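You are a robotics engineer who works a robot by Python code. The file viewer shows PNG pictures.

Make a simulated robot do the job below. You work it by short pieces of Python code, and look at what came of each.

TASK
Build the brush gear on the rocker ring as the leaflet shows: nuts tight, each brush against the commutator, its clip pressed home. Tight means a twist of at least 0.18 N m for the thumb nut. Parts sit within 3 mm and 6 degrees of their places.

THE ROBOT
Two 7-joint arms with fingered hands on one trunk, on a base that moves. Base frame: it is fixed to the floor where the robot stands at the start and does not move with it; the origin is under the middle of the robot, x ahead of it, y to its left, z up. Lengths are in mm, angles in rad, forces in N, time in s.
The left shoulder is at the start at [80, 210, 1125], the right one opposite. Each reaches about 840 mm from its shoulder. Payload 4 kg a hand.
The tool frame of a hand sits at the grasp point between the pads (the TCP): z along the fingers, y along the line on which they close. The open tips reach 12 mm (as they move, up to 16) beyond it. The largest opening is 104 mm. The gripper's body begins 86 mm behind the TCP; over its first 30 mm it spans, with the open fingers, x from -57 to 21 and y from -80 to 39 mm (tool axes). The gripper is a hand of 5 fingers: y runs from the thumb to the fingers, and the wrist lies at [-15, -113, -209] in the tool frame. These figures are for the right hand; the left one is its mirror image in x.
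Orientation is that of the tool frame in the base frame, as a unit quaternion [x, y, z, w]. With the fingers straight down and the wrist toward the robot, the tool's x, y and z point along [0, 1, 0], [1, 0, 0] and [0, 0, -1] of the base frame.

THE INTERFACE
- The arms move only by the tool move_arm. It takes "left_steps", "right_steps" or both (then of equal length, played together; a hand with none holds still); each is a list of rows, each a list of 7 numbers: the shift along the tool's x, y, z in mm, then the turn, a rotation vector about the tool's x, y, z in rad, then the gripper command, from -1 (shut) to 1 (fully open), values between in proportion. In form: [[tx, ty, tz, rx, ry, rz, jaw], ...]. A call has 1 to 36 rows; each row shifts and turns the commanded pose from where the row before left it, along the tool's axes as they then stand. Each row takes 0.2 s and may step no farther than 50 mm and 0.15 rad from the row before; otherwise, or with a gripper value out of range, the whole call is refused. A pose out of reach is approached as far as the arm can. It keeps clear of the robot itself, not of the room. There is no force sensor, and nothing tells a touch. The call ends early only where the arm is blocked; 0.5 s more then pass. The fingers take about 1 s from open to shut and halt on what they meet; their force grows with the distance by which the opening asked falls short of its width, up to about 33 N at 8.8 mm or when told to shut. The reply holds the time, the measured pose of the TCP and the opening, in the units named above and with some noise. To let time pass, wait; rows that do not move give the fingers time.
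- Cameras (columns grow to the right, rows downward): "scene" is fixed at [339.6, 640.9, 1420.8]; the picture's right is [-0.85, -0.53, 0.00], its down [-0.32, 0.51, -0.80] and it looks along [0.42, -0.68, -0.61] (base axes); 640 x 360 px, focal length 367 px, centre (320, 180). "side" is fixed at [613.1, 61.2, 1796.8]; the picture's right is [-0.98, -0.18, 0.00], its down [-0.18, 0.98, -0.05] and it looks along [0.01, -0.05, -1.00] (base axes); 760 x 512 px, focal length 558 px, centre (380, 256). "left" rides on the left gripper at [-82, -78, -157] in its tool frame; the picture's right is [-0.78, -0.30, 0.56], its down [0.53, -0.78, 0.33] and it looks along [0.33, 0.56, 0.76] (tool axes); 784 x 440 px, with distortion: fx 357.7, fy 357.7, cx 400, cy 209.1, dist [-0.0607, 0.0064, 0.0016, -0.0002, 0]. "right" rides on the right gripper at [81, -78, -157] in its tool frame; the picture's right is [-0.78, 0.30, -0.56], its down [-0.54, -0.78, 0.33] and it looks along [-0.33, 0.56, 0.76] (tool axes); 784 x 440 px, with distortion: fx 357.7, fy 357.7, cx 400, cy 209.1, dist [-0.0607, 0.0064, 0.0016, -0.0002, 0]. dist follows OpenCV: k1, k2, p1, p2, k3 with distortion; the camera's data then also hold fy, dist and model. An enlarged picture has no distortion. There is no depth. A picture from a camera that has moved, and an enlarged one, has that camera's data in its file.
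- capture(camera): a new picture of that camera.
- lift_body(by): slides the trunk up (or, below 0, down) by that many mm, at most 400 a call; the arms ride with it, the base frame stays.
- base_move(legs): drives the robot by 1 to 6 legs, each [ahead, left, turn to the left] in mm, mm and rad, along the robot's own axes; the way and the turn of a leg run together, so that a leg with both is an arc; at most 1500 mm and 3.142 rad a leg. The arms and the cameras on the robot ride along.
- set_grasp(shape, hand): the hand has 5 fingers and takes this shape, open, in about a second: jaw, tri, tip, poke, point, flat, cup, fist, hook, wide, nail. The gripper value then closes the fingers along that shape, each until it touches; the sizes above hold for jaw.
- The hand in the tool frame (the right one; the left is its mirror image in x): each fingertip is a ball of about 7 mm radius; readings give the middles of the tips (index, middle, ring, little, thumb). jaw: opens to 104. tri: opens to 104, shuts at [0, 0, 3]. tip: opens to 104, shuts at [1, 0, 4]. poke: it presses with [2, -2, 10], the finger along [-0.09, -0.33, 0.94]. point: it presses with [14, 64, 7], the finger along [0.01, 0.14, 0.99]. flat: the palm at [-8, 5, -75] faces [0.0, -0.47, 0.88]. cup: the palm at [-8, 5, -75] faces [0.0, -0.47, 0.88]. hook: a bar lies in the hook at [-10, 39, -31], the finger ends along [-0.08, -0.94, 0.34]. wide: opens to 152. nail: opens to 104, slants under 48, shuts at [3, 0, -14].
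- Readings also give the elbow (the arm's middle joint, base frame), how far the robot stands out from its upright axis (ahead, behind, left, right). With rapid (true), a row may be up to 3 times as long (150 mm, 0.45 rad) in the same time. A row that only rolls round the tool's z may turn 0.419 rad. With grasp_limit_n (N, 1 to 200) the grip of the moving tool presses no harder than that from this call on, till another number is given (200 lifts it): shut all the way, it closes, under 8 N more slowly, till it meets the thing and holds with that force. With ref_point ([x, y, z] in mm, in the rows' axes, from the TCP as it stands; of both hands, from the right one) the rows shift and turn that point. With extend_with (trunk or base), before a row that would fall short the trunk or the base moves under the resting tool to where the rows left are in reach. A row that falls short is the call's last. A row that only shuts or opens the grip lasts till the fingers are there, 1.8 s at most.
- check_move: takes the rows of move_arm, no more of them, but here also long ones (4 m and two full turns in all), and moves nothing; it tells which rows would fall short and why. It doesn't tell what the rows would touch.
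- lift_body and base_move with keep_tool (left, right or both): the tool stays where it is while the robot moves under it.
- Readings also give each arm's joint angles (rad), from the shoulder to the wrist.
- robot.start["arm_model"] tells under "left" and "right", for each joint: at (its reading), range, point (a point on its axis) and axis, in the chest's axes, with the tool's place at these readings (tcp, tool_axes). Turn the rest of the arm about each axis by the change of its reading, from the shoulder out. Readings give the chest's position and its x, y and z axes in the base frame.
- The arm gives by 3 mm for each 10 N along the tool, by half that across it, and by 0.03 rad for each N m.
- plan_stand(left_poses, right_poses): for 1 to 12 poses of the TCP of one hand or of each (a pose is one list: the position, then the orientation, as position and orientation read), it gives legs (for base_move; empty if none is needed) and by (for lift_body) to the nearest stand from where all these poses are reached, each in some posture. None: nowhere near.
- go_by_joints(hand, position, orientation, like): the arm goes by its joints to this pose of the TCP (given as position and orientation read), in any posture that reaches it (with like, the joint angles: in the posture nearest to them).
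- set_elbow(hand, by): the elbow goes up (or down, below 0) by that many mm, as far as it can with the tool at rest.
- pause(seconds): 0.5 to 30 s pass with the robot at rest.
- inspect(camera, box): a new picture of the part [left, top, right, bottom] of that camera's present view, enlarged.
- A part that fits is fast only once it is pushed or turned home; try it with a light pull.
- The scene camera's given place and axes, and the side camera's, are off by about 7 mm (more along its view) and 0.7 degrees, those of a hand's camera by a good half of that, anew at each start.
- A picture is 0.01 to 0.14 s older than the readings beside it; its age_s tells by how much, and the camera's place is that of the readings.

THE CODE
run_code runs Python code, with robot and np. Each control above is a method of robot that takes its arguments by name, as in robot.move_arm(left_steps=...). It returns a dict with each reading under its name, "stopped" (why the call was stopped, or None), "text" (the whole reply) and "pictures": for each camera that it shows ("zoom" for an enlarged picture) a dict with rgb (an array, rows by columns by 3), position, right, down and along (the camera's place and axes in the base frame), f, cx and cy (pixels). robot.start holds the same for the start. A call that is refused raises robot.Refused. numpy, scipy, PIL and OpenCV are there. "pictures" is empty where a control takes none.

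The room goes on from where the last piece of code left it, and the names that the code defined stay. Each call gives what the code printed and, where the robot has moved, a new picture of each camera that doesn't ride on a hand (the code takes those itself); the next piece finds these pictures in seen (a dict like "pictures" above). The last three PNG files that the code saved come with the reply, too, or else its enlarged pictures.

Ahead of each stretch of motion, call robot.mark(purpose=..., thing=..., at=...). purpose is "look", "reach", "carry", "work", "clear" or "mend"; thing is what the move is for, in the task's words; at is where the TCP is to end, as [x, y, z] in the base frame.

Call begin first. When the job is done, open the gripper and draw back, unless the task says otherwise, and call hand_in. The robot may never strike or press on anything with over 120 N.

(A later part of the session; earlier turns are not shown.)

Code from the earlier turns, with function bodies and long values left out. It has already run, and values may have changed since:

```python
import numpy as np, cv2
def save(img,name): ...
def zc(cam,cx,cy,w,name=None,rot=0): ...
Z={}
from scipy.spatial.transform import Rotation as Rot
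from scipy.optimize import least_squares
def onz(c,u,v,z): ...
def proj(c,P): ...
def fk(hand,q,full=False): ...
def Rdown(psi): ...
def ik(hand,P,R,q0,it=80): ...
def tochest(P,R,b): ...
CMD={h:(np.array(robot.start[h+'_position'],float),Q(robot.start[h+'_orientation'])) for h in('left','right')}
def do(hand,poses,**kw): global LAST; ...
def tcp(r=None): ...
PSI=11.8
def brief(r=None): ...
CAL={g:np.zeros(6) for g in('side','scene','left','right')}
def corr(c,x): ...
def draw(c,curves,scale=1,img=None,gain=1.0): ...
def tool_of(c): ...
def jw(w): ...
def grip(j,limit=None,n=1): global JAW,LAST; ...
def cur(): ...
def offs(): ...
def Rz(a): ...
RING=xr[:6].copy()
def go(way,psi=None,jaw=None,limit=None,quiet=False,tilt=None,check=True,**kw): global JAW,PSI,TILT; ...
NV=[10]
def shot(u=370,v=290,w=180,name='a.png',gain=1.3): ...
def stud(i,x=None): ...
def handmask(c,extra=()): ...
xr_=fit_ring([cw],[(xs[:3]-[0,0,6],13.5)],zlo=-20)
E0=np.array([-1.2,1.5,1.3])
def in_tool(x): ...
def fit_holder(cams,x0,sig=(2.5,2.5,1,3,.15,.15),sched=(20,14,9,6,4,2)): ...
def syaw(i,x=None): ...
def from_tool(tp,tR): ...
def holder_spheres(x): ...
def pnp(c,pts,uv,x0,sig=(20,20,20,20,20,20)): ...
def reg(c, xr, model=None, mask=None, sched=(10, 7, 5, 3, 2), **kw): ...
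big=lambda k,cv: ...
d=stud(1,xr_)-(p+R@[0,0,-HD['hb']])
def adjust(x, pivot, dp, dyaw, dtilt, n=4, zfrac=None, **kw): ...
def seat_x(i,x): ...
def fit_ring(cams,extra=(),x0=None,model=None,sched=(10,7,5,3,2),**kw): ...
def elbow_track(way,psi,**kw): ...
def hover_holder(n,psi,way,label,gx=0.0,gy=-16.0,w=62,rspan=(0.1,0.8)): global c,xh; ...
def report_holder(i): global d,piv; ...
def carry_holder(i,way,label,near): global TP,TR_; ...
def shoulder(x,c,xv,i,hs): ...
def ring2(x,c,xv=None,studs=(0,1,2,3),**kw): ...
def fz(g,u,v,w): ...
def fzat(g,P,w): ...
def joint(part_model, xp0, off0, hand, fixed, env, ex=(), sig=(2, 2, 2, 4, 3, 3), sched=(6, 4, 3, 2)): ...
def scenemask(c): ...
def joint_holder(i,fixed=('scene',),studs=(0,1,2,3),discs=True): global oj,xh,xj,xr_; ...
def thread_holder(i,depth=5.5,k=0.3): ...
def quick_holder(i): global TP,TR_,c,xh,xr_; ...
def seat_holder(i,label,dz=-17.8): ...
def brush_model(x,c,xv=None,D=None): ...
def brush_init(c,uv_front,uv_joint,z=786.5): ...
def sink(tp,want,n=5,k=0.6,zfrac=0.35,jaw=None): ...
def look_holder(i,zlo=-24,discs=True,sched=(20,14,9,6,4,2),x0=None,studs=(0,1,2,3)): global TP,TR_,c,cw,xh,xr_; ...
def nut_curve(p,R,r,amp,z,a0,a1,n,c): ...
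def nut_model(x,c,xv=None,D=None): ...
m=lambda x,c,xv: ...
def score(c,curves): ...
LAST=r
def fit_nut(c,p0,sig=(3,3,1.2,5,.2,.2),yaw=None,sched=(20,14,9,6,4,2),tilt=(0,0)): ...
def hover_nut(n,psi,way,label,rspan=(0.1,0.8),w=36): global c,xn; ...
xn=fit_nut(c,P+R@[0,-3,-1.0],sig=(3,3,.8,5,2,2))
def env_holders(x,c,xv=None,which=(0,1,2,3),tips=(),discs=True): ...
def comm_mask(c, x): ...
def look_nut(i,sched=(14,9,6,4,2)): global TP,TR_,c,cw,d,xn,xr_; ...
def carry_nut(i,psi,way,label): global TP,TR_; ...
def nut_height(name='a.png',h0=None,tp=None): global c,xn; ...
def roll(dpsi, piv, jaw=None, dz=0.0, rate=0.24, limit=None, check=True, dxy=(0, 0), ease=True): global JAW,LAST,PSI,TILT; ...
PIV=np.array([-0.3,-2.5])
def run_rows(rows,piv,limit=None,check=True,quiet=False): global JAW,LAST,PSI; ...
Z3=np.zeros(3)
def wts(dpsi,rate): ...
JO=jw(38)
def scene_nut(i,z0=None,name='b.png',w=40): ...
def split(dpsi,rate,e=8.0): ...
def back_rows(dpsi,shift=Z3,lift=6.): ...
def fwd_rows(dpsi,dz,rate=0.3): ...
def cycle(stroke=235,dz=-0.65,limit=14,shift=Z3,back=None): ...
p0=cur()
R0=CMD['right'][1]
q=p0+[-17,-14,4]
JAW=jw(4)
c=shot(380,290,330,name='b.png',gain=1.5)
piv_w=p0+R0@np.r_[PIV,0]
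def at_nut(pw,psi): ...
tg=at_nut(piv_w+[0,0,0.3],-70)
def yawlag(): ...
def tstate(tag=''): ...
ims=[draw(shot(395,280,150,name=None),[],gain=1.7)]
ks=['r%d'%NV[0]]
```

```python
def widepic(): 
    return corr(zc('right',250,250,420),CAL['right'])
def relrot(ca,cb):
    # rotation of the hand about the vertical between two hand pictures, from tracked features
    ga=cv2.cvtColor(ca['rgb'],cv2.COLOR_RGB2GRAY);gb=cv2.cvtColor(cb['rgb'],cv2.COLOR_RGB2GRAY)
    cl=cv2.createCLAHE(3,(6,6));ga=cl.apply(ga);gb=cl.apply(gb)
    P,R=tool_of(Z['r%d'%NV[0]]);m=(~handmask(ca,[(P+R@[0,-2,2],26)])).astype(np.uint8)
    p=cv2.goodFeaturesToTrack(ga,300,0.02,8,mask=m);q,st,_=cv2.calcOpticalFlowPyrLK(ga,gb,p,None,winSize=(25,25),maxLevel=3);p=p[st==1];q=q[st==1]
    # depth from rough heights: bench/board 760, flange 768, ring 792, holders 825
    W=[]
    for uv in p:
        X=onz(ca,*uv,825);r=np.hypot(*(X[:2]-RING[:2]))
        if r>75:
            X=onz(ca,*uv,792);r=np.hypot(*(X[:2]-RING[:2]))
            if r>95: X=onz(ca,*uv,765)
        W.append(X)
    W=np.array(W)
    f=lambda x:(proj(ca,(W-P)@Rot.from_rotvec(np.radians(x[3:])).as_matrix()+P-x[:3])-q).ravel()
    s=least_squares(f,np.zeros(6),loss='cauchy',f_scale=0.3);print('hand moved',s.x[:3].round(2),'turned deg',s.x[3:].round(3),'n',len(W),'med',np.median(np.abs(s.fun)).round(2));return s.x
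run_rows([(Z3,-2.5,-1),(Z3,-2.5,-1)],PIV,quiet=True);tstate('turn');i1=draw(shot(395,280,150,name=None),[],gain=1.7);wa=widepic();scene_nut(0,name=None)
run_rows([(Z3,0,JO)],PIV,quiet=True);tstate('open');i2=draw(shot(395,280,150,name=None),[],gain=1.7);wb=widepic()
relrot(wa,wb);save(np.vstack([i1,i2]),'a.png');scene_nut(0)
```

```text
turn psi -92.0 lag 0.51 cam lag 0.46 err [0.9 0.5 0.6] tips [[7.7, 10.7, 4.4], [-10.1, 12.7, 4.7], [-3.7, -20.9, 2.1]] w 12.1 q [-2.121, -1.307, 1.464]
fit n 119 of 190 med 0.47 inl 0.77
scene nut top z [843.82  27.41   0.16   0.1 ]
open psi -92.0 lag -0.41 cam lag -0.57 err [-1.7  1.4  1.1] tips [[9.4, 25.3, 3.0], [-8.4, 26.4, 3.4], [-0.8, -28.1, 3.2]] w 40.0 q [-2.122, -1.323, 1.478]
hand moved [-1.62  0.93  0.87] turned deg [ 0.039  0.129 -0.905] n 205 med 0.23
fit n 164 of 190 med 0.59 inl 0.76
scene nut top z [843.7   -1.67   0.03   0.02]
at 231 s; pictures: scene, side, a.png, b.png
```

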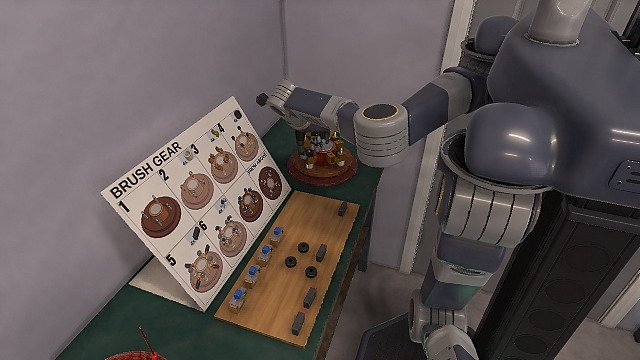

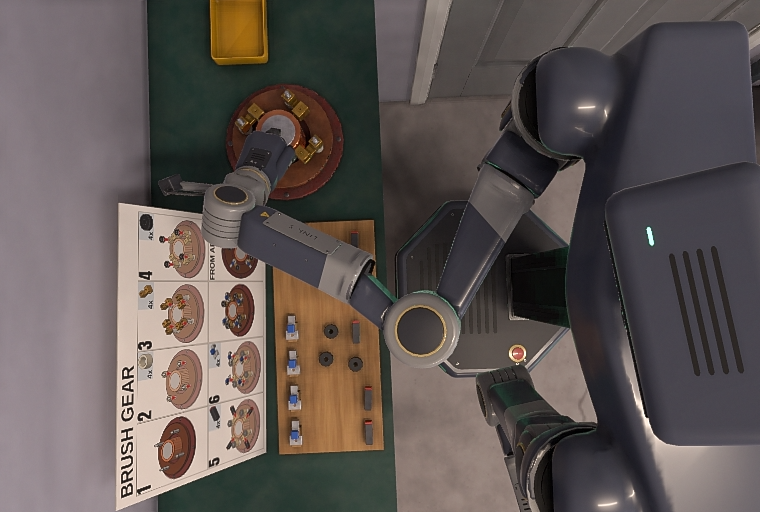

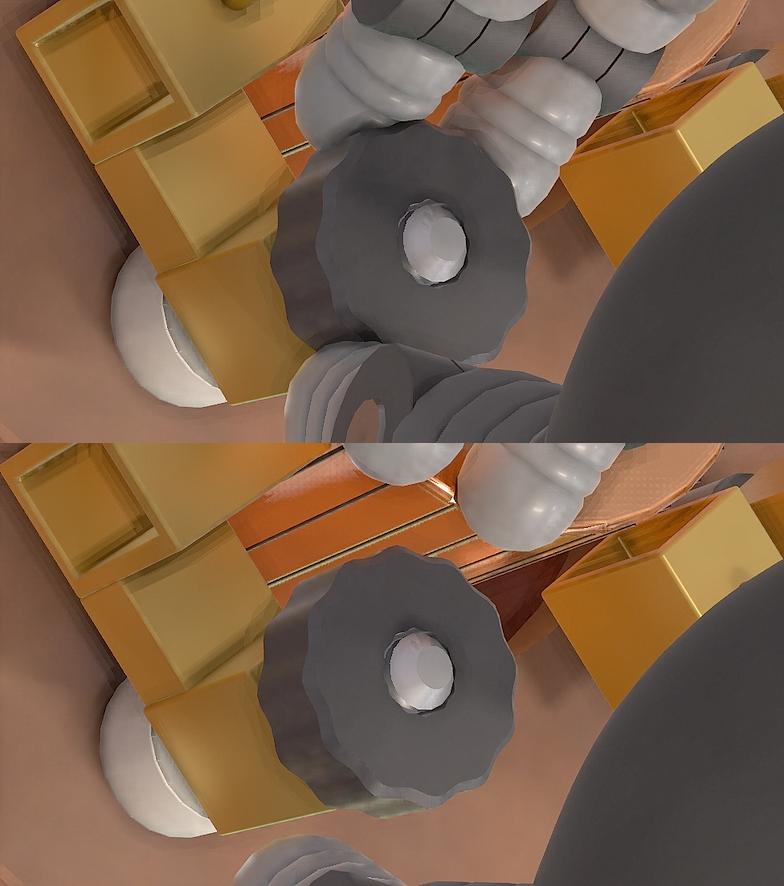

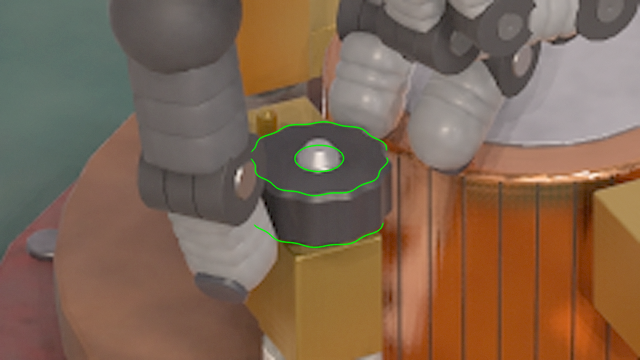

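```python
NUTS=[0];CMDPIV={0:piv_w-np.r_[stud(0)[:2],843.7]};print(CMDPIV)
robot.mark(purpose='clear',thing='first thumb nut',at=list(cur()+[0,0,50]))
hover_nut('nutB',55,[cur()+[0,0,55],(750,30,893)],'second thumb nut',rspan=(0.15,0.85))
```

```text
{0: array([ 2.01612504,  0.72441065, -2.19763655])}
t 237.5 P [685.8 157.9 803.5] err [-0.4  1.4  1.5] rot err deg [ 0.07 -0.14 -0.28] w 37.4 tips [9.0, 25.0, 4.7] [0.1, -26.8, 2.6] elbow [338.1, 98.9, 1059.5] q [-1.65  1.34  1.84  1.88 -0.64 -1.11 -1.24]
fit n 183 of 190 med 0.26 inl 0.91
nut [684.8  156.95 781.21   4.31   0.     0.13] in tool [ 0.53 -1.19 22.76]
at 237 s; pictures: scene, side, a.png
```

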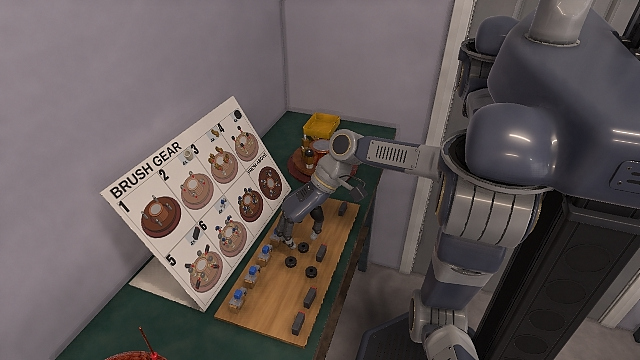

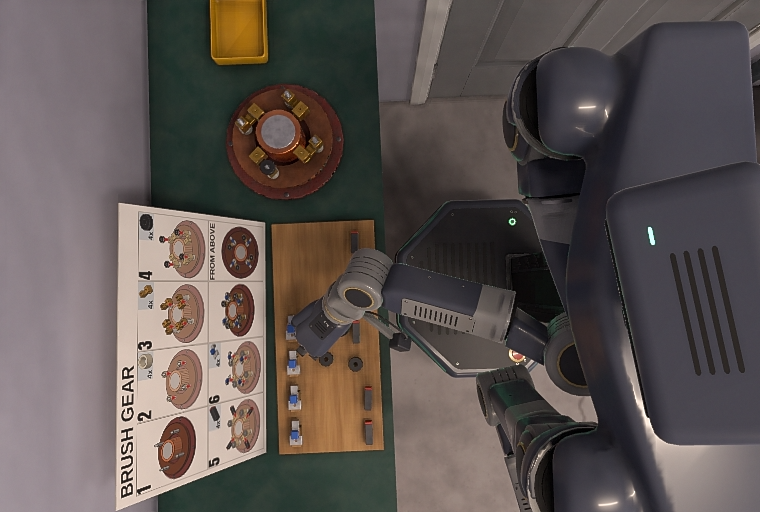

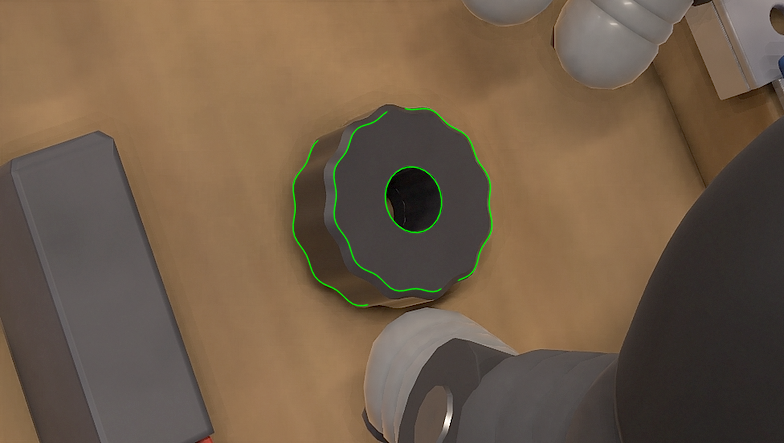

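```python
def take_nut():
    global c,xn
    sink(in_tool(xn)[0],[0,-2.0,-1.4],k=0.3,n=5)
    grip(-1,12,3)
    c=shot(385,280,160,name=None);P,R=tool_of(Z['r%d'%NV[0]]);xn=fit_nut(c,P+R@[0,-2.3,-1.0],sig=(3,3,.8,5,2,2));save(draw(c,nut_model(xn,c),gain=1.5),'b.png')
    assert 12<LAST['right_width']<20
take_nut()
carry_nut(3,115,[(735,0,885)],'second thumb nut')
for a in(-240,-250,-265):
    print(a,robot.check_move(right_steps=[[0,0,15,0,0,0,-1]]+[[0,0,0,0,0,float(-np.radians(k)),-1] for k in split(a,0.3)])['text'].split('\n')[0])
```

```text
t 238.7 P [686.3 157.7 780. ] err [-0.2  0.2  2.1] rot err deg [ 0.07 -0.14 -0.28] w 37.7 tips [9.0, 25.0, 4.7] [0.1, -26.8, 2.6] elbow [340.7, 95.1, 1047.5] q [-1.65  1.28  1.89  1.84 -0.57 -1.08 -1.25]
grip w 18.7 [[8.7, 15.9, 2.9], [-9.4, 13.8, 3.6], [0.5, -20.1, 3.3]] None
fit n 106 of 190 med 0.27 inl 0.91
nut [683.59 155.61 780.11   6.62   0.13  -0.35] in tool [ 1.04 -1.59 -1.23]
t 243.3 P [ 767.4 -169.9  861.9] err [-3.7 -0.5 -0.6] rot err deg [ 0.   0.  -0.4] w 17.1 tips [8.8, 14.4, 3.6] [0.5, -18.6, 3.2] elbow [691.8, -23.3, 1185.8] q [-0.28  1.74  1.94  1.55 -1.66 -1.85 -3.  ]
fit n 97 of 190 med 0.33 inl 0.88
nut [ 767.85 -170.96  863.27    6.03    0.44   -0.85] in tool [ 0.84 -1.34 -1.21]
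fit n 79 of 628 med 0.45 inl 0.84
ring [ 837.18 -172.91  831.2    86.31   -0.04    0.06]
fit n 133 of 1256 med 0.38 inl 0.75
ring [ 837.1  -173.1   831.45   86.33   -0.08    0.09]
stud tip - nut bottom [ 2.49  2.02 -3.09] tilt [ 0.4 -0.8]
-240 right hand would fall short: row 9 (row 9: the arm would meet the robot's body; short by 0.0 mm and 0.14 rad; another posture of the arm reaches the last pose; with extend_with the robot looks for a place from which the rows are in reach)
-250 every row is in reach
-265 right hand would fall short: row 11 (row 11: the arm would meet the robot's body; short by 0.0 mm and 0.279 rad; another posture of the arm reaches the last pose; with extend_with the robot looks for a place from which the rows are in reach)
at 243 s; pictures: scene, side, b.png, a.png
```

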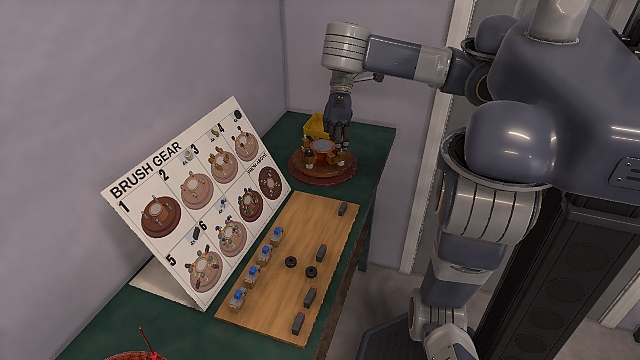

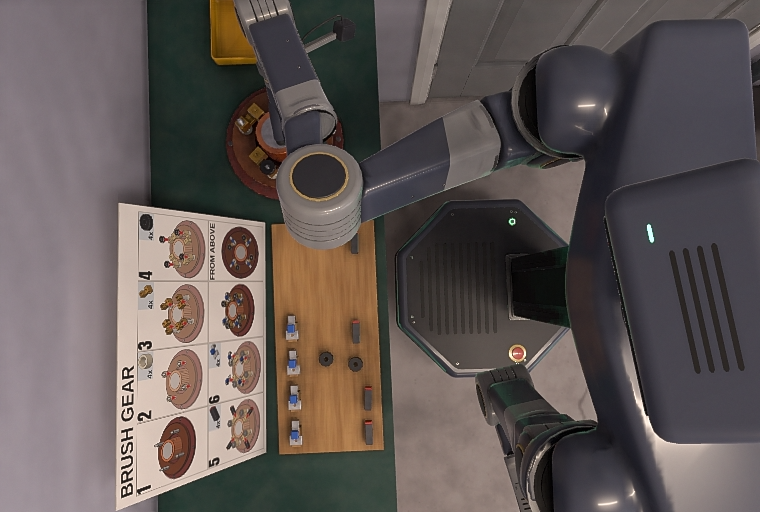

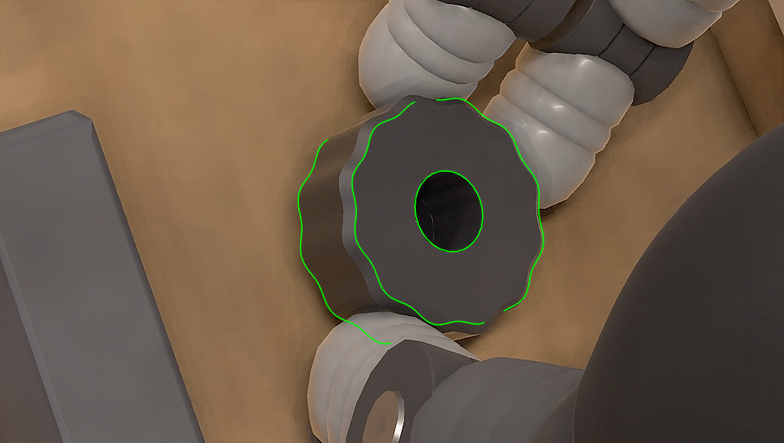

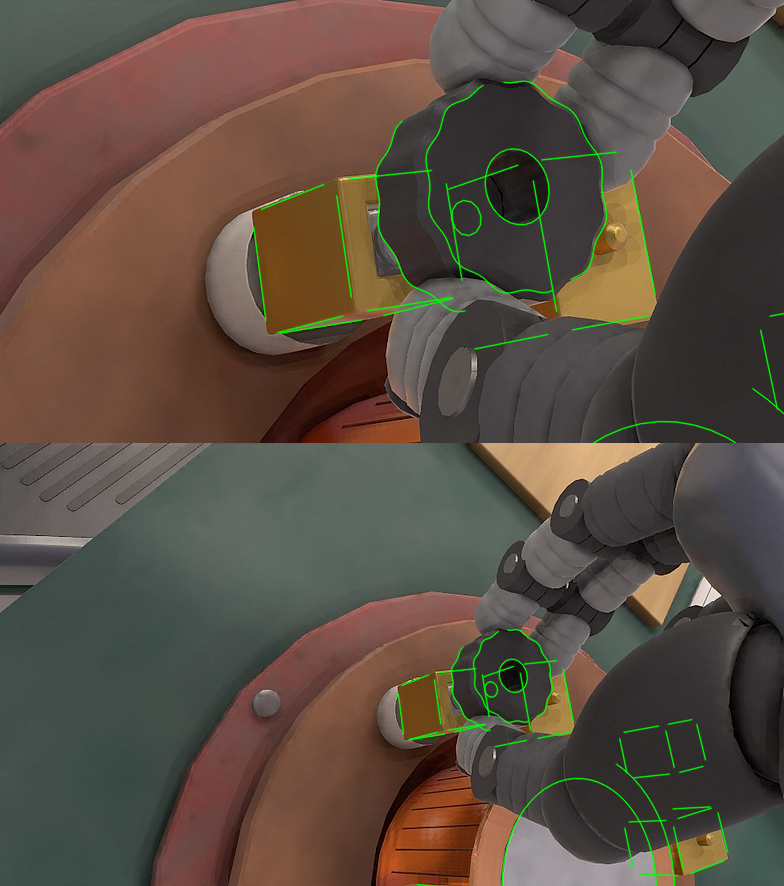

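```python
def put_nut(i,pre=2.0):
    global PIV
    p=cur()+[d[0],d[1],0];dz=(stud(i,xr_)[2]+17.6)-xn[2]-pre-0.7*(E0[2]-offs()[2])*-1*-1*0+0.7*(offs()[2]-E0[2])
    ps=[p+[0,0,-0.5],p+[0,0,-2],p+[0,0,-5],p+[0,0,-9],p+[0,0,dz+3],p+[0,0,dz]]
    do('right',[(q,CMD['right'][1],JAW) for q in ps]);brief();print('dz',dz)
    cc=shot(393,280,130,gain=1.7);print(LAST['right_fingertips'])
put_nut(3)
def ck(rows):
    return robot.check_move(right_steps=rows)['text'].split('\n')[0][:110]
for rate in(0.3,0.24,0.2):
    for a in(-225,-235,-250):
        print(rate,a,ck([[0,0,0,0,0,float(-np.radians(k)),-1] for k in split(a,rate)]))
```

```text
t 244.8 P [ 770.5 -166.5  847.7] err [-3.1  0.9  2.7] rot err deg [ 0.14 -0.09 -0.51] w 16.8 tips [8.8, 14.4, 3.6] [-1.2, -19.7, 3.3] elbow [692.7, -31.7, 1190.4] q [-0.25  1.75  2.03  1.53 -1.68 -1.77 -2.99]
dz -17.466714758058387
[[8.8, 14.4, 3.6], [-9.4, 13.8, 3.6], [-25.0, -4.2, -66.4], [-37.3, -6.4, -69.4], [-1.2, -19.7, 3.3]]
0.3 -225 every row is in reach
0.3 -235 right hand would fall short: row 9 (row 9: the arm would meet the robot's body; short by 0.0 mm and 0.052 rad;
0.3 -250 right hand would fall short: row 9 (row 9: the arm would meet the robot's body; short by 0.0 mm and 0.087 rad;
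0.24 -225 right hand would fall short: row 11 (row 11: the arm would meet the robot's body; short by 0.0 mm and 0.122 ra
0.24 -235 right hand would fall short: row 10 (row 10: the arm would meet the robot's body; short by 0.0 mm and 0.052 ra
0.24 -250 right hand would fall short: row 11 (row 11: the arm would meet the robot's body; short by 0.0 mm and 0.105 ra
0.2 -225 right hand would fall short: row 14 (row 14: the arm would meet the robot's body; short by 1.0 mm and 0.209 ra
0.2 -235 every row is in reach
0.2 -250 every row is in reach
at 245 s; pictures: scene, side, a.png
```

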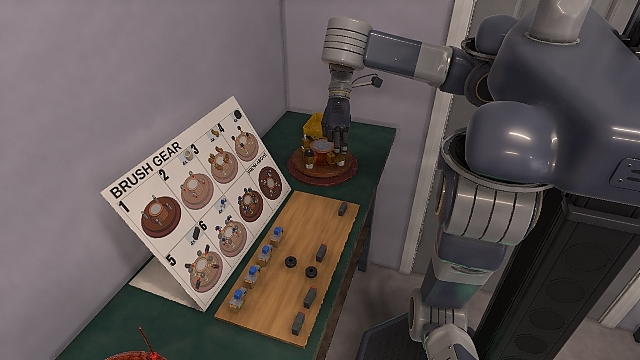

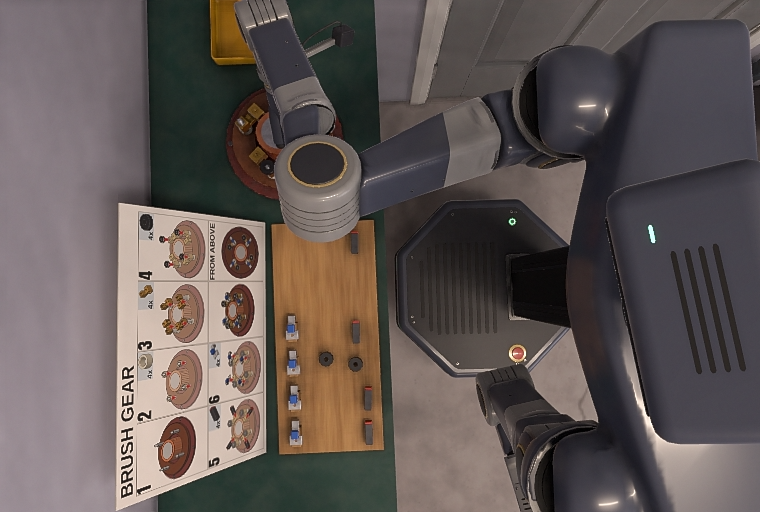

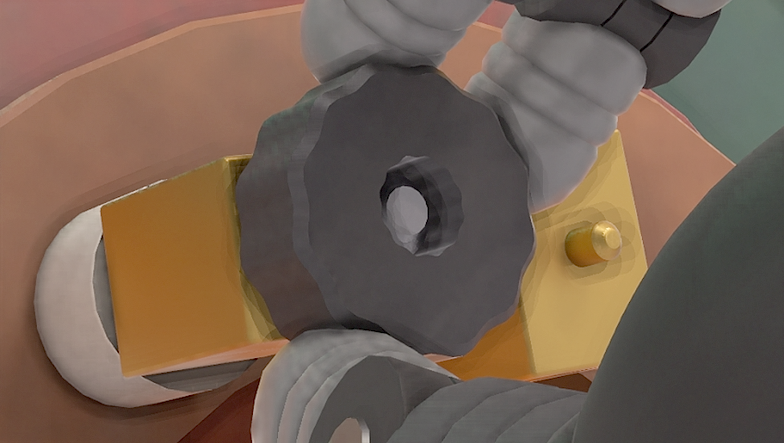

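```python
robot.mark(purpose='work',thing='second thumb nut, screw it down',at=list(cur()))
TURN=0
run_rows(fwd_rows(-70,0),PIV);TURN+=70
r=robot.set_elbow(hand='right',by=float(1060-LAST['right_elbow'][2]));LAST=r;brief()
for a in(-170,-185,-200):
    print(a,ck([[0,0,0,0,0,float(-np.radians(k)),-1] for k in split(a,0.3)]))
def sim_range(psis):
    q=np.array(LAST['right_joint angles']);P=cur()
    for a in psis:
        q,ok=ik('right',*tochest(P,Rdown(a),(320,12,11.86,1125)),q)
        if a%20==0: print(a,ok,q.round(2),(Rz(11.86)@fk('right',q,True)[2][3]+[320,12,1125]).round())
sim_range(range(45,125,5));sim_range(range(45,-165,-5))
```

```text
t 246.5 P [ 772.9 -168.9  848.2] err [-3.6 -1.3  3.2] rot err deg [ 0.32 -0.13 -0.43] w 16.0 tips [8.5, 13.8, 4.1] [-0.4, -20.0, 2.5] elbow [668.3, -8.1, 1218.9] q [-0.36  1.85  2.08  2.03 -1.08 -1.42 -2.35]
t 247.9 P [ 773.2 -169.1  847.8] err [-3.3 -1.5  2.8] rot err deg [-0.04 -0.11 -0.54] w 16.4 tips [8.5, 13.8, 4.1] [-0.1, -20.2, 3.1] elbow [644.8, 32.2, 1062.7] q [-0.54  1.36  1.73  2.03 -0.74 -1.84 -2.02]
-170 every row is in reach
-185 every row is in reach
-200 every row is in reach
60 True [-0.46  1.31  1.67  1.9  -0.78 -1.97 -2.18] [ 654.   17. 1050.]
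80 True [-0.38  1.41  1.7   1.74 -1.03 -2.01 -2.51] [ 675.    2. 1082.]
100 True [-0.33  1.49  1.75  1.59 -1.27 -2.01 -2.78] [ 686.   -8. 1105.]
120 False [-0.32  1.52  1.77  1.45 -1.47 -2.01 -3.  ] [ 687.  -10. 1114.]
40 True [-0.57  1.37  1.75  2.04 -0.72 -1.76 -1.95] [ 635.   41. 1069.]
20 True [-0.71  1.43  1.82  2.15 -0.67 -1.49 -1.68] [ 604.   70. 1088.]
0 True [-0.88  1.5   1.88  2.2  -0.68 -1.16 -1.36] [ 562.   95. 1111.]
-20 True [-1.    1.62  1.94  2.19 -0.85 -0.78 -0.95] [ 527.  107. 1148.]
-40 True [-0.98  1.87  2.1   2.11 -1.33 -0.34 -0.34] [ 528.   91. 1222.]
-60 True [-1.07  1.72  1.97  1.98 -1.97 -0.57  0.66] [ 506.  109. 1178.]
-80 True [-1.06  1.59  1.86  1.83 -2.12 -0.91  1.11] [ 510.  113. 1138.]
-100 True [-0.97  1.55  1.81  1.67 -2.18 -1.19  1.45] [ 536.  106. 1123.]
-120 True [-0.85  1.53  1.79  1.53 -2.2  -1.42  1.74] [ 570.   91. 1119.]
-140 True [-0.71  1.54  1.79  1.41 -2.17 -1.62  2.01] [ 605.   72. 1120.]
-160 True [-0.59  1.55  1.81  1.32 -2.1  -1.76  2.28] [ 635.   48. 1124.]
at 248 s; pictures: scene, side
```

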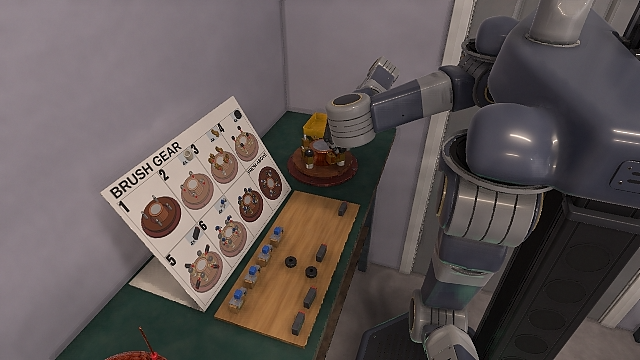

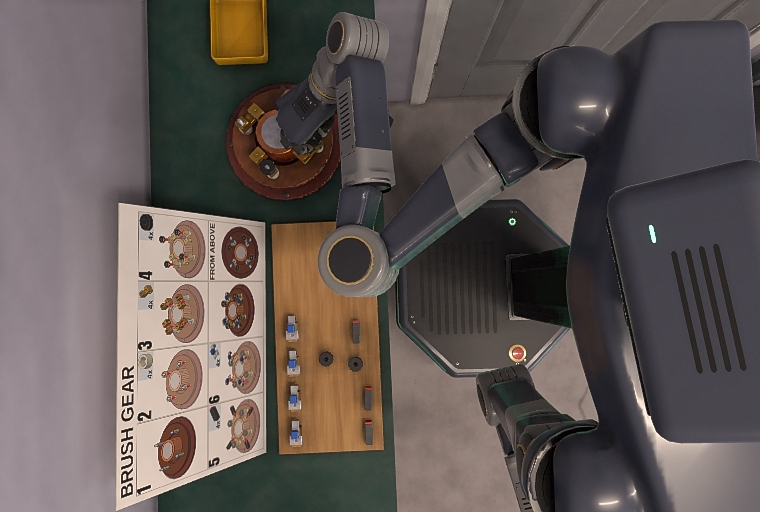

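```python
run_rows(fwd_rows(-200,0),PIV);TURN+=200;eg=offs()
run_rows([(Z3,0,JO)],PIV);eo=offs();print(eg-eo)
x=scene_nut(3,name='a.png');c=shot(400,280,130,name='b.png',gain=1.6)
```

```text
t 251.5 P [ 769.5 -169.8  848. ] err [-3.3  1.1  3. ] rot err deg [ 0.18  0.29 -0.25] w 15.6 tips [9.4, 15.9, 4.8] [-1.2, -17.9, 2.7] elbow [621.0, 58.6, 1106.5] q [-0.64  1.5   1.73  1.38 -2.06 -1.78  2.15]
t 253.0 P [ 770.3 -169.6  846. ] err [-2.5  1.3  1. ] rot err deg [ 0.12  0.19 -0.41] w 40.2 tips [9.0, 27.3, 4.3] [0.2, -27.6, 3.2] elbow [624.9, 63.0, 1106.6] q [-0.64  1.5   1.73  1.38 -2.06 -1.78  2.16]
[-0.8 -0.2  2. ]
fit n 184 of 190 med 0.41 inl 0.83
scene nut top z [848.02  11.41   0.01  -0.  ]
at 253 s; pictures: scene, side, a.png, b.png
```

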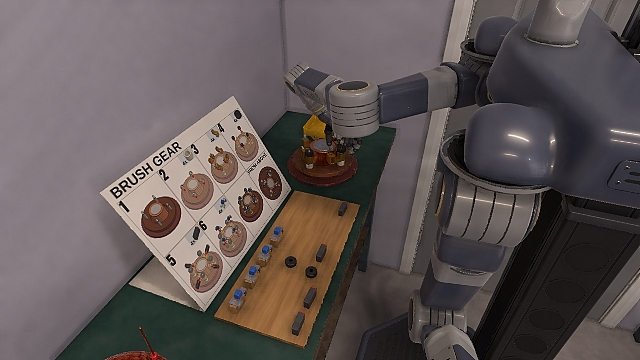

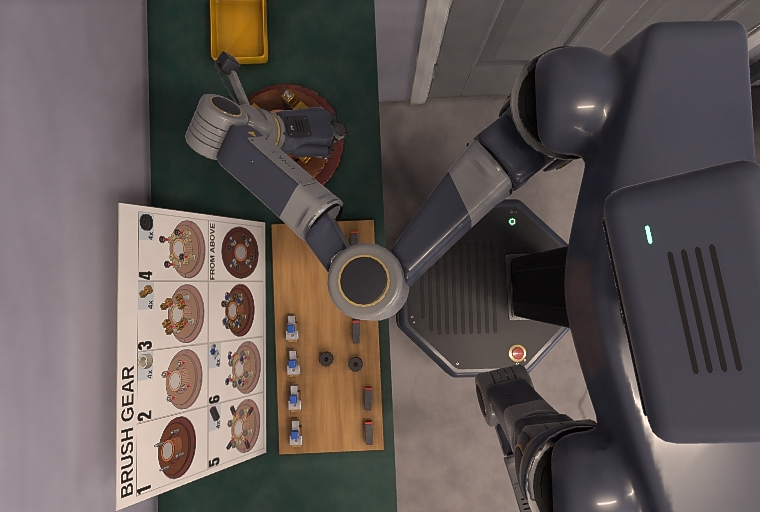

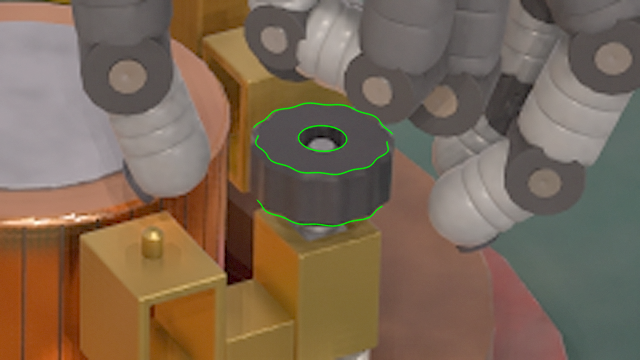

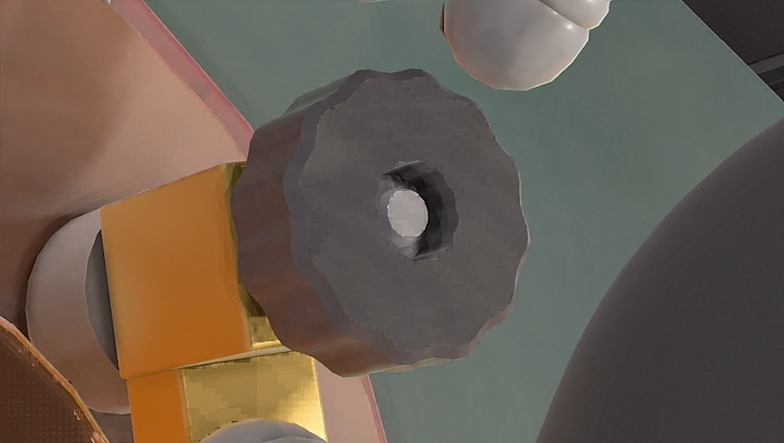

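```python
def cycle(stroke=235,dz=-0.65,limit=14,shift=Z3,back=None):
    run_rows(back_rows(stroke if back is None else back,shift=shift)+[(Z3,0,JO),(Z3,0,-1),(Z3,0,-1)],PIV,limit=limit,quiet=True)
    e1=offs();tp=np.array(LAST['right_fingertips'])[[0,1,4]]
    assert 12<LAST['right_width']<22,LAST['text']
    run_rows(fwd_rows(-stroke,dz),PIV,quiet=True)
    tips=np.array(LAST['right_fingertips'])[[0,1,4]];w=LAST['right_width'];e2=offs()
    print('t',LAST['t'],'start err',e1.round(1),'end err',e2.round(1),'lag',round(yawlag(),2),'thumb',tips[2],'w',w,'elbow',LAST['right_elbow'])
    assert w>11 and abs(tips[2][0])<5
    run_rows([(Z3,0,JO)],PIV,quiet=True,check=False)
H=[]
for k in range(4):
    cycle(260,dz=-0.7,back=255 if k==0 else 260,shift=np.array([-0.8,-0.4,-0.3])*(k==0));H.append(scene_nut(3,name='a.png'))
    if H[-1][0]<844.9:break
```

```text
right hand would fall short: row 9 (row 9: the arm would meet the robot's body; short by 1.0 mm and 0.227 rad; another posture of the arm reaches the last pose; with extend_with the robot looks for a place from which the rows are in reach)
right fingertips at the last pose, as now bent (base frame): [[757.0, -184.0, 840.0], [753.0, -167.0, 841.0], [767.0, -145.0, 904.0], [765.0, -135.0, 910.0], [787.0, -164.0, 841.0]]
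Traceback (most recent call last):
  File "code98", line 13, in <module>
    cycle(260,dz=-0.7,back=255 if k==0 else 260,shift=np.array([-0.8,-0.4,-0.3])*(k==0));H.append(scene_nut(3,name='a.png'))
    ~~~~~^^^^^^^^^^^^^^^^^^^^^^^^^^^^^^^^^^^^^^^^^^^^^^^^^^^^^^^^^^^^^^^^^^^^^^^^^^^^^^^
  File "code98", line 6, in cycle
    run_rows(fwd_rows(-stroke,dz),PIV,quiet=True)
    ~~~~~~~~^^^^^^^^^^^^^^^^^^^^^^^^^^^^^^^^^^^^^
  File "code83", line 9, in run_rows
    if 'every row is in reach' not in r['text']: print(r['text']);raise RuntimeError('reach')
                                                                  ^^^^^^^^^^^^^^^^^^^^^^^^^^^
RuntimeError: reach
at 258 s; pictures: scene, side
```

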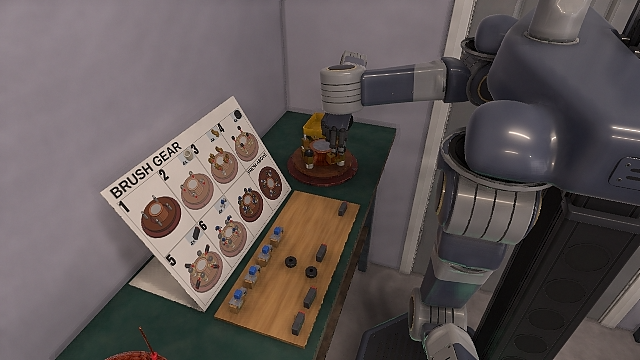

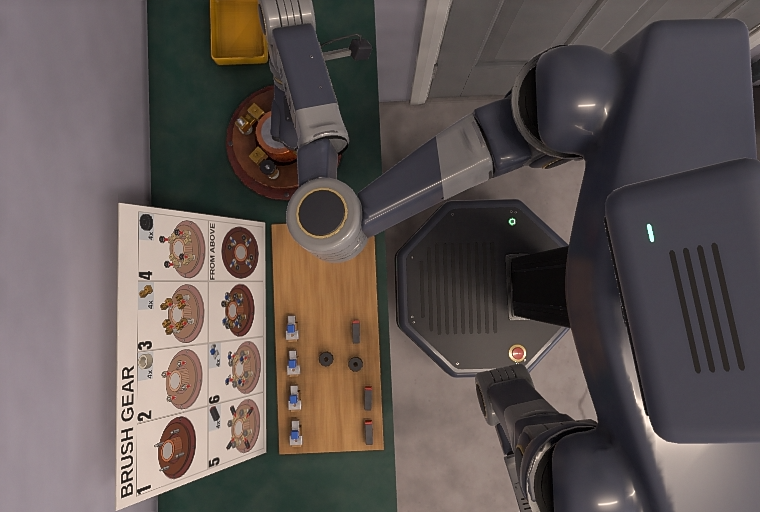

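```python
brief()
def rows_ok(rows,piv):
    ref=np.array([piv[0],piv[1],0.]);P,R=CMD['right'];out=[]
    for dw,dpsi,j in rows:
        out.append([*map(float,R.T@np.array(dw,float)),0.,0.,float(-np.radians(dpsi)),float(j)]);R=R@Rot.from_rotvec([0,0,-np.radians(dpsi)]).as_matrix()
    return 'every row is in reach' in robot.check_move(right_steps=out,ref_point=ref.tolist())['text']
for rate in(0.36,0.33,0.28,0.26,0.24,0.22,0.2):print(rate,rows_ok(fwd_rows(-260,-0.7,rate),PIV))
```

```text
t 257.9 P [ 772.2 -168.2  845.3] err [-1.2 -0.7  0.6] rot err deg [ 0.03 -0.34 -0.71] w 20.1 tips [8.2, 16.8, 3.7] [-0.6, -19.3, 3.3] elbow [685.0, -6.8, 1104.9] q [-0.34  1.49  1.75  1.63 -1.27 -2.01 -2.81]
0.36 False
0.33 True
0.28 False
0.26 False
0.24 False
0.22 False
0.2 False
at 258 s; pictures: scene, side
```

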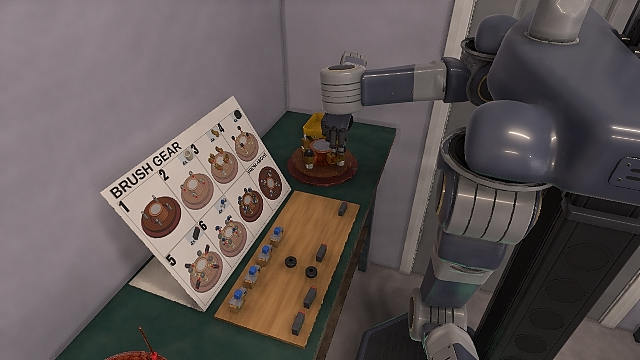

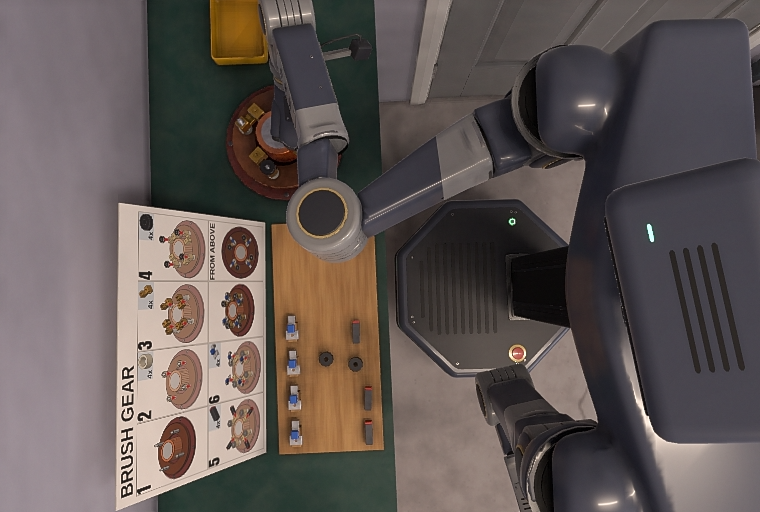

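```python
run_rows(fwd_rows(-55,-0.2),PIV,quiet=True)
r=robot.set_elbow(hand='right',by=float(1045-LAST['right_elbow'][2]));LAST=r;brief()
assert rows_ok(fwd_rows(-210,-0.5),PIV)
run_rows(fwd_rows(-210,-0.5),PIV);run_rows([(Z3,0,JO)],PIV,quiet=True,check=False)
H=[scene_nut(3,name='a.png')]
for top in(60,70,80):
    print(top,rows_ok(back_rows(top-PSI)+fwd_rows(-(top-PSI),-0.6),PIV))
```

```text
t 260.8 P [ 772.1 -169.5  844.6] err [-3.6 -1.5  0.1] rot err deg [ 0.41  0.08 -0.8 ] w 18.0 tips [9.1, 14.6, 4.2] [-0.6, -19.3, 3.3] elbow [640.8, 34.1, 1047.8] q [-0.54  1.29  1.71  2.03 -0.67 -1.87 -1.98]
t 264.1 P [ 768.  -166.7  844.6] err [-3.8  4.2  0.6] rot err deg [ 0.48  0.06 -0.62] w 19.1 tips [8.9, 15.5, 3.5] [-0.9, -17.9, 2.7] elbow [633.5, 47.0, 1110.2] q [-0.58  1.51  1.76  1.35 -2.01 -1.82  2.3 ]
fit n 167 of 190 med 0.47 inl 0.83
scene nut top z [847.11  18.11   0.02  -0.  ]
60 False
70 False
80 False
at 266 s; pictures: scene, side, a.png
```

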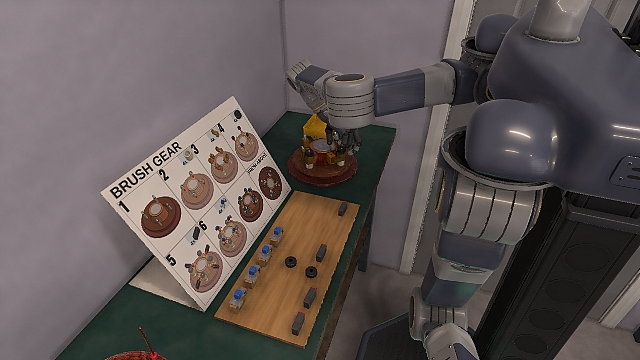

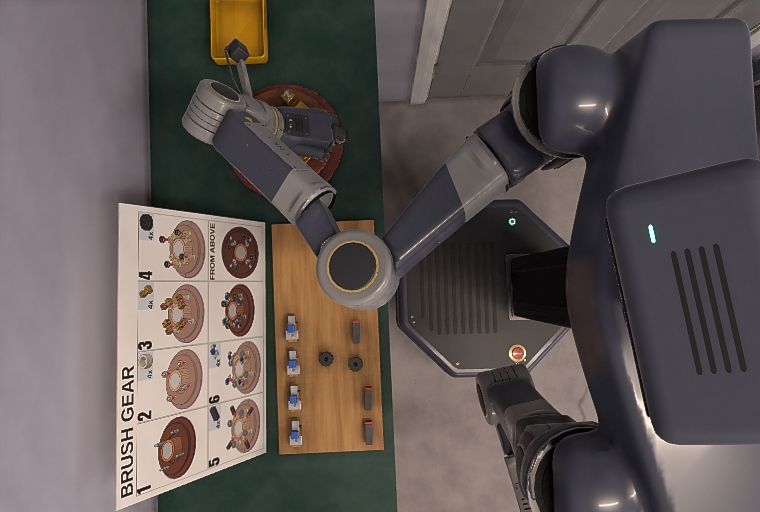

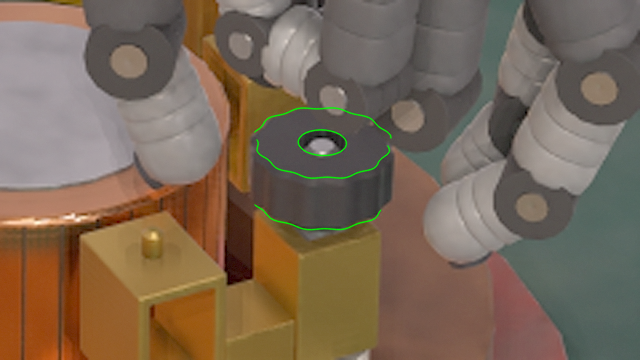

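```python
def rows_txt(rows,piv):
    ref=np.array([piv[0],piv[1],0.]);P,R=CMD['right'];out=[]
    for dw,dpsi,j in rows:
        out.append([*map(float,R.T@np.array(dw,float)),0.,0.,float(-np.radians(dpsi)),float(j)]);R=R@Rot.from_rotvec([0,0,-np.radians(dpsi)]).as_matrix()
    return robot.check_move(right_steps=out,ref_point=ref.tolist())['text'].split('\n')[0][:130]
print(PSI)
for top in(30,45,60,80,100):
    b_=back_rows(top-PSI);print(top,len(b_),rows_txt(b_,PIV),'|',rows_txt(b_+fwd_rows(-(top-PSI),-0.6),PIV))
```

```text
-164.99999999999997
30 10 every row is in reach | every row is in reach
45 11 every row is in reach | every row is in reach
60 11 every row is in reach | right hand would fall short: row 18 (row 18: the arm would meet the robot's body; short by 0.0 mm and 0.227 rad; another posture o
80 12 every row is in reach | right hand would fall short: row 20 (row 20: the arm would meet the robot's body; short by 1.0 mm and 0.279 rad; another posture o
100 13 every row is in reach | right hand would fall short: row 22 (row 22: the arm would meet the robot's body; short by 1.0 mm and 0.244 rad; another posture o
at 266 s; pictures: scene, side
```

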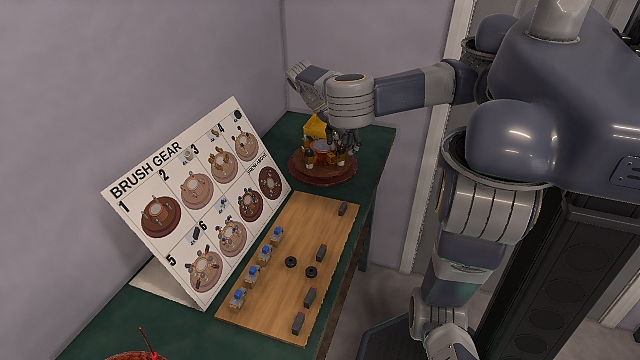

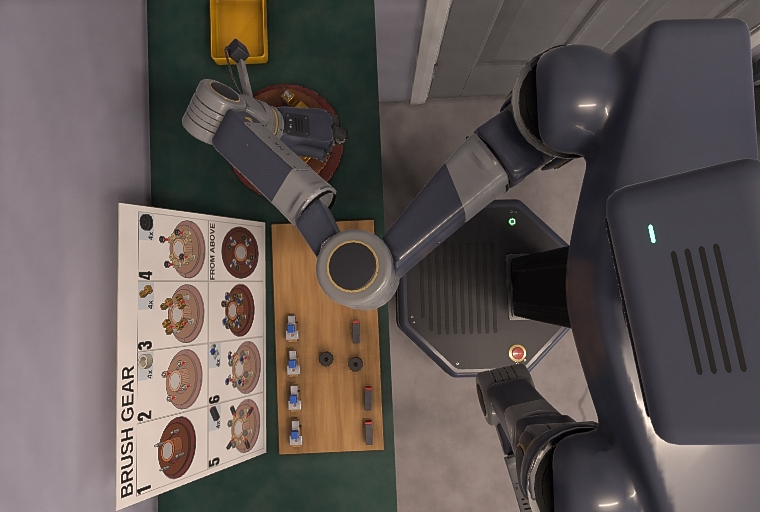

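```python
def cyc(i,tops,low,shift=Z3,zmin=None,name='a.png'):
    for top in tops:
        if rows_ok(back_rows(top-PSI,shift=shift)+[(Z3,0,JO),(Z3,0,-1),(Z3,0,-1)]+fwd_rows(low-top,-0.6),PIV):break
    else: raise RuntimeError('no stroke')
    print('stroke',top,low,end=' ');cycle(top-low,dz=-(top-low)/360*1.05,back=top-PSI,shift=shift)
    return scene_nut(i,name=name)
for k in range(4):
    H.append(cyc(3,(45,40,35,30),-165,shift=np.array([-0.8,0.3,0])*(k==0)))
    if H[-1][0]<844.7:break
```

```text
stroke 45 -165 t 274.3 start err [-1.4 -0.7  0.6] end err [-5.4  3.2  1.1] lag -0.37 thumb [  0.1 -20.8   2.8] w 14.3 elbow [637.0, 51.7, 1109.1]
fit n 169 of 190 med 0.49 inl 0.7
scene nut top z [846.4   22.54   0.05   0.02]
stroke 45 -165 t 285.1 start err [-1.5 -0.2  1.5] end err [-4.4  2.3  0.7] lag -0.62 thumb [  0.  -21.    2.1] w 17.9 elbow [635.2, 53.2, 1103.2]
fit n 173 of 190 med 0.47 inl 0.77
scene nut top z [845.71  27.81   0.02   0.  ]
stroke 45 -165 t 295.6 start err [-1.7  0.8  1.5] end err [-4.3  1.5  1.7] lag -0.46 thumb [  0.1 -21.7   2.1] w 16.2 elbow [639.0, 49.2, 1119.0]
fit n 167 of 190 med 0.49 inl 0.8
scene nut top z [845.03   0.02   0.02   0.  ]
stroke 45 -165 Traceback (most recent call last):
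  File "code102", line 9, in <module>
    H.append(cyc(3,(45,40,35,30),-165,shift=np.array([-0.8,0.3,0])*(k==0)))
             ~~~^^^^^^^^^^^^^^^^^^^^^^^^^^^^^^^^^^^^^^^^^^^^^^^^^^^^^^^^^^
  File "code102", line 6, in cyc
    print('stroke',top,low,end=' ');cycle(top-low,dz=-(top-low)/360*1.05,back=top-PSI,shift=shift)
                                    ~~~~~^^^^^^^^^^^^^^^^^^^^^^^^^^^^^^^^^^^^^^^^^^^^^^^^^^^^^^^^^
  File "code98", line 5, in cycle
    assert 12<LAST['right_width']<22,LAST['text']
           ^^^^^^^^^^^^^^^^^^^^^^^^^
AssertionError: t: 302.2
left_position: [374.1, 463.1, 751.0]
left_orientation: [0.631, 0.776, -0.002, 0.0]
left_width: 103.6
left_shape: jaw
left_fingertips: [[-5.1, 57.9, 3.0], [10.8, 58.6, 3.6], [27.3, 60.9, 0.2], [43.0, 56.6, -18.8], [0.8, -59.5, 2.1]]
left_joint angles: [1.593, -0.031, 0.171, 1.998, 0.712, -1.998, -1.47]
left_elbow: [362.8, 206.2, 826.5]
right_position: [771.3, -169.3, 843.4]
right_orientation: [0.388, 0.922, 0.002, 0.001]
right_width: 23.4
right_shape: tri
right_fingertips: [[7.3, 17.8, 1.8], [-8.7, 13.3, 3.7], [-24.5, -7.7, -63.0], [-35.9, -6.9, -67.8], [1.7, -19.0, 3.2]]
right_joint angles: [-0.545, 1.293, 1.71, 2.035, -0.672, -1.869, -1.986]
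right_elbow: [637.1, 34.9, 1045.1]
right joints allow a turn about the tool's z of: [1.222, -1.222]
trunk travel left (down, up): [-500.0, 340.0]
robot x, y, heading: [315.8, 10.6, 0.207]
stands out: [459.0, 270.0, 493.0, 390.0]
chest position: [319.3, 10.9, 1124.3]
chest axes: [[0.9788, 0.205, -0.0013], [-0.205, 0.9788, -0.0002], [0.0012, 0.0005, 1.0]]
at 302 s; pictures: scene, side, a.png
```

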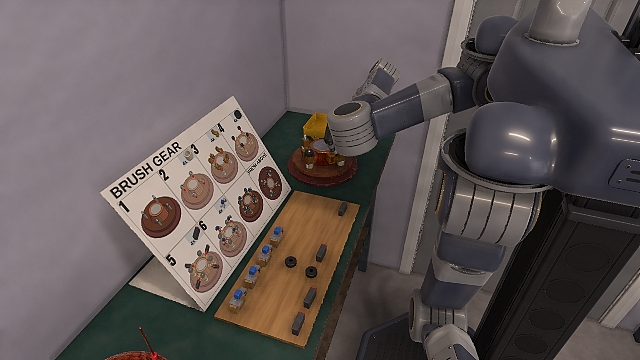

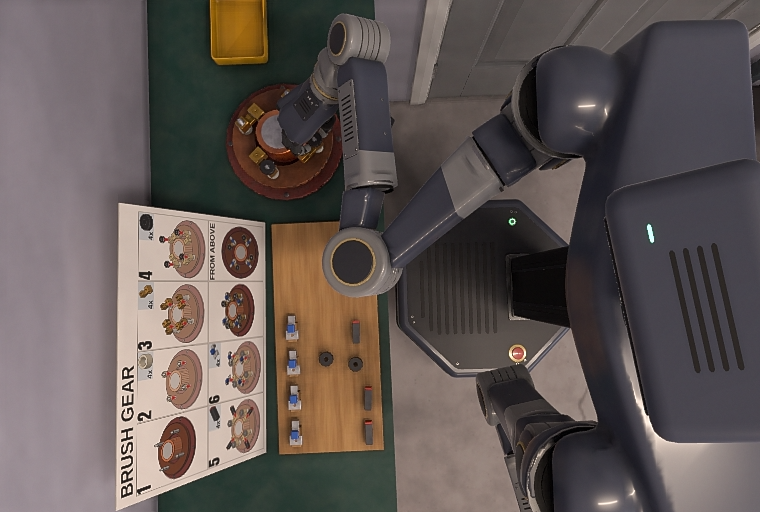

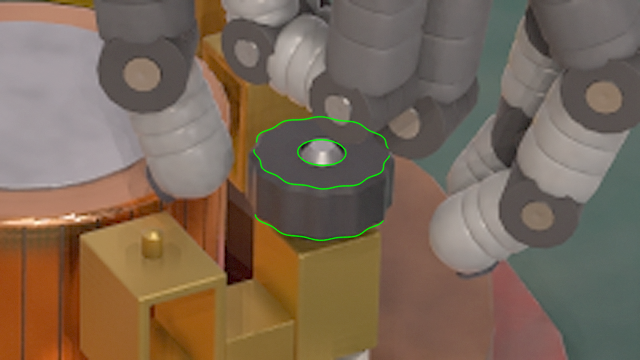

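```python
c=shot(400,265,170,gain=1.6);brief()
P,R=tool_of(Z['r%d'%NV[0]]);xn=fit_nut(c,P+R@[0,-2.3,-1.0],sig=(3,3,1.5,5,.3,.3))
u=fzat('side',stud(3)+[0,0,8],70);save(draw(u,[],gain=1.6),'b.png')
```

```text
t 302.2 P [ 771.3 -169.3  843.4] err [-3.6 -1.6  1.2] rot err deg [ 0.17 -0.19 -0.65] w 23.4 tips [7.3, 17.8, 1.8] [1.7, -19.0, 3.2] elbow [637.1, 34.9, 1045.1] q [-0.55  1.29  1.71  2.04 -0.67 -1.87 -1.99]
fit n 106 of 190 med 0.28 inl 0.79
nut [ 770.35 -169.49  844.88   26.39    0.04    0.07] in tool [ 0.84 -1.34 -1.98]
at 302 s; pictures: a.png, b.png
```

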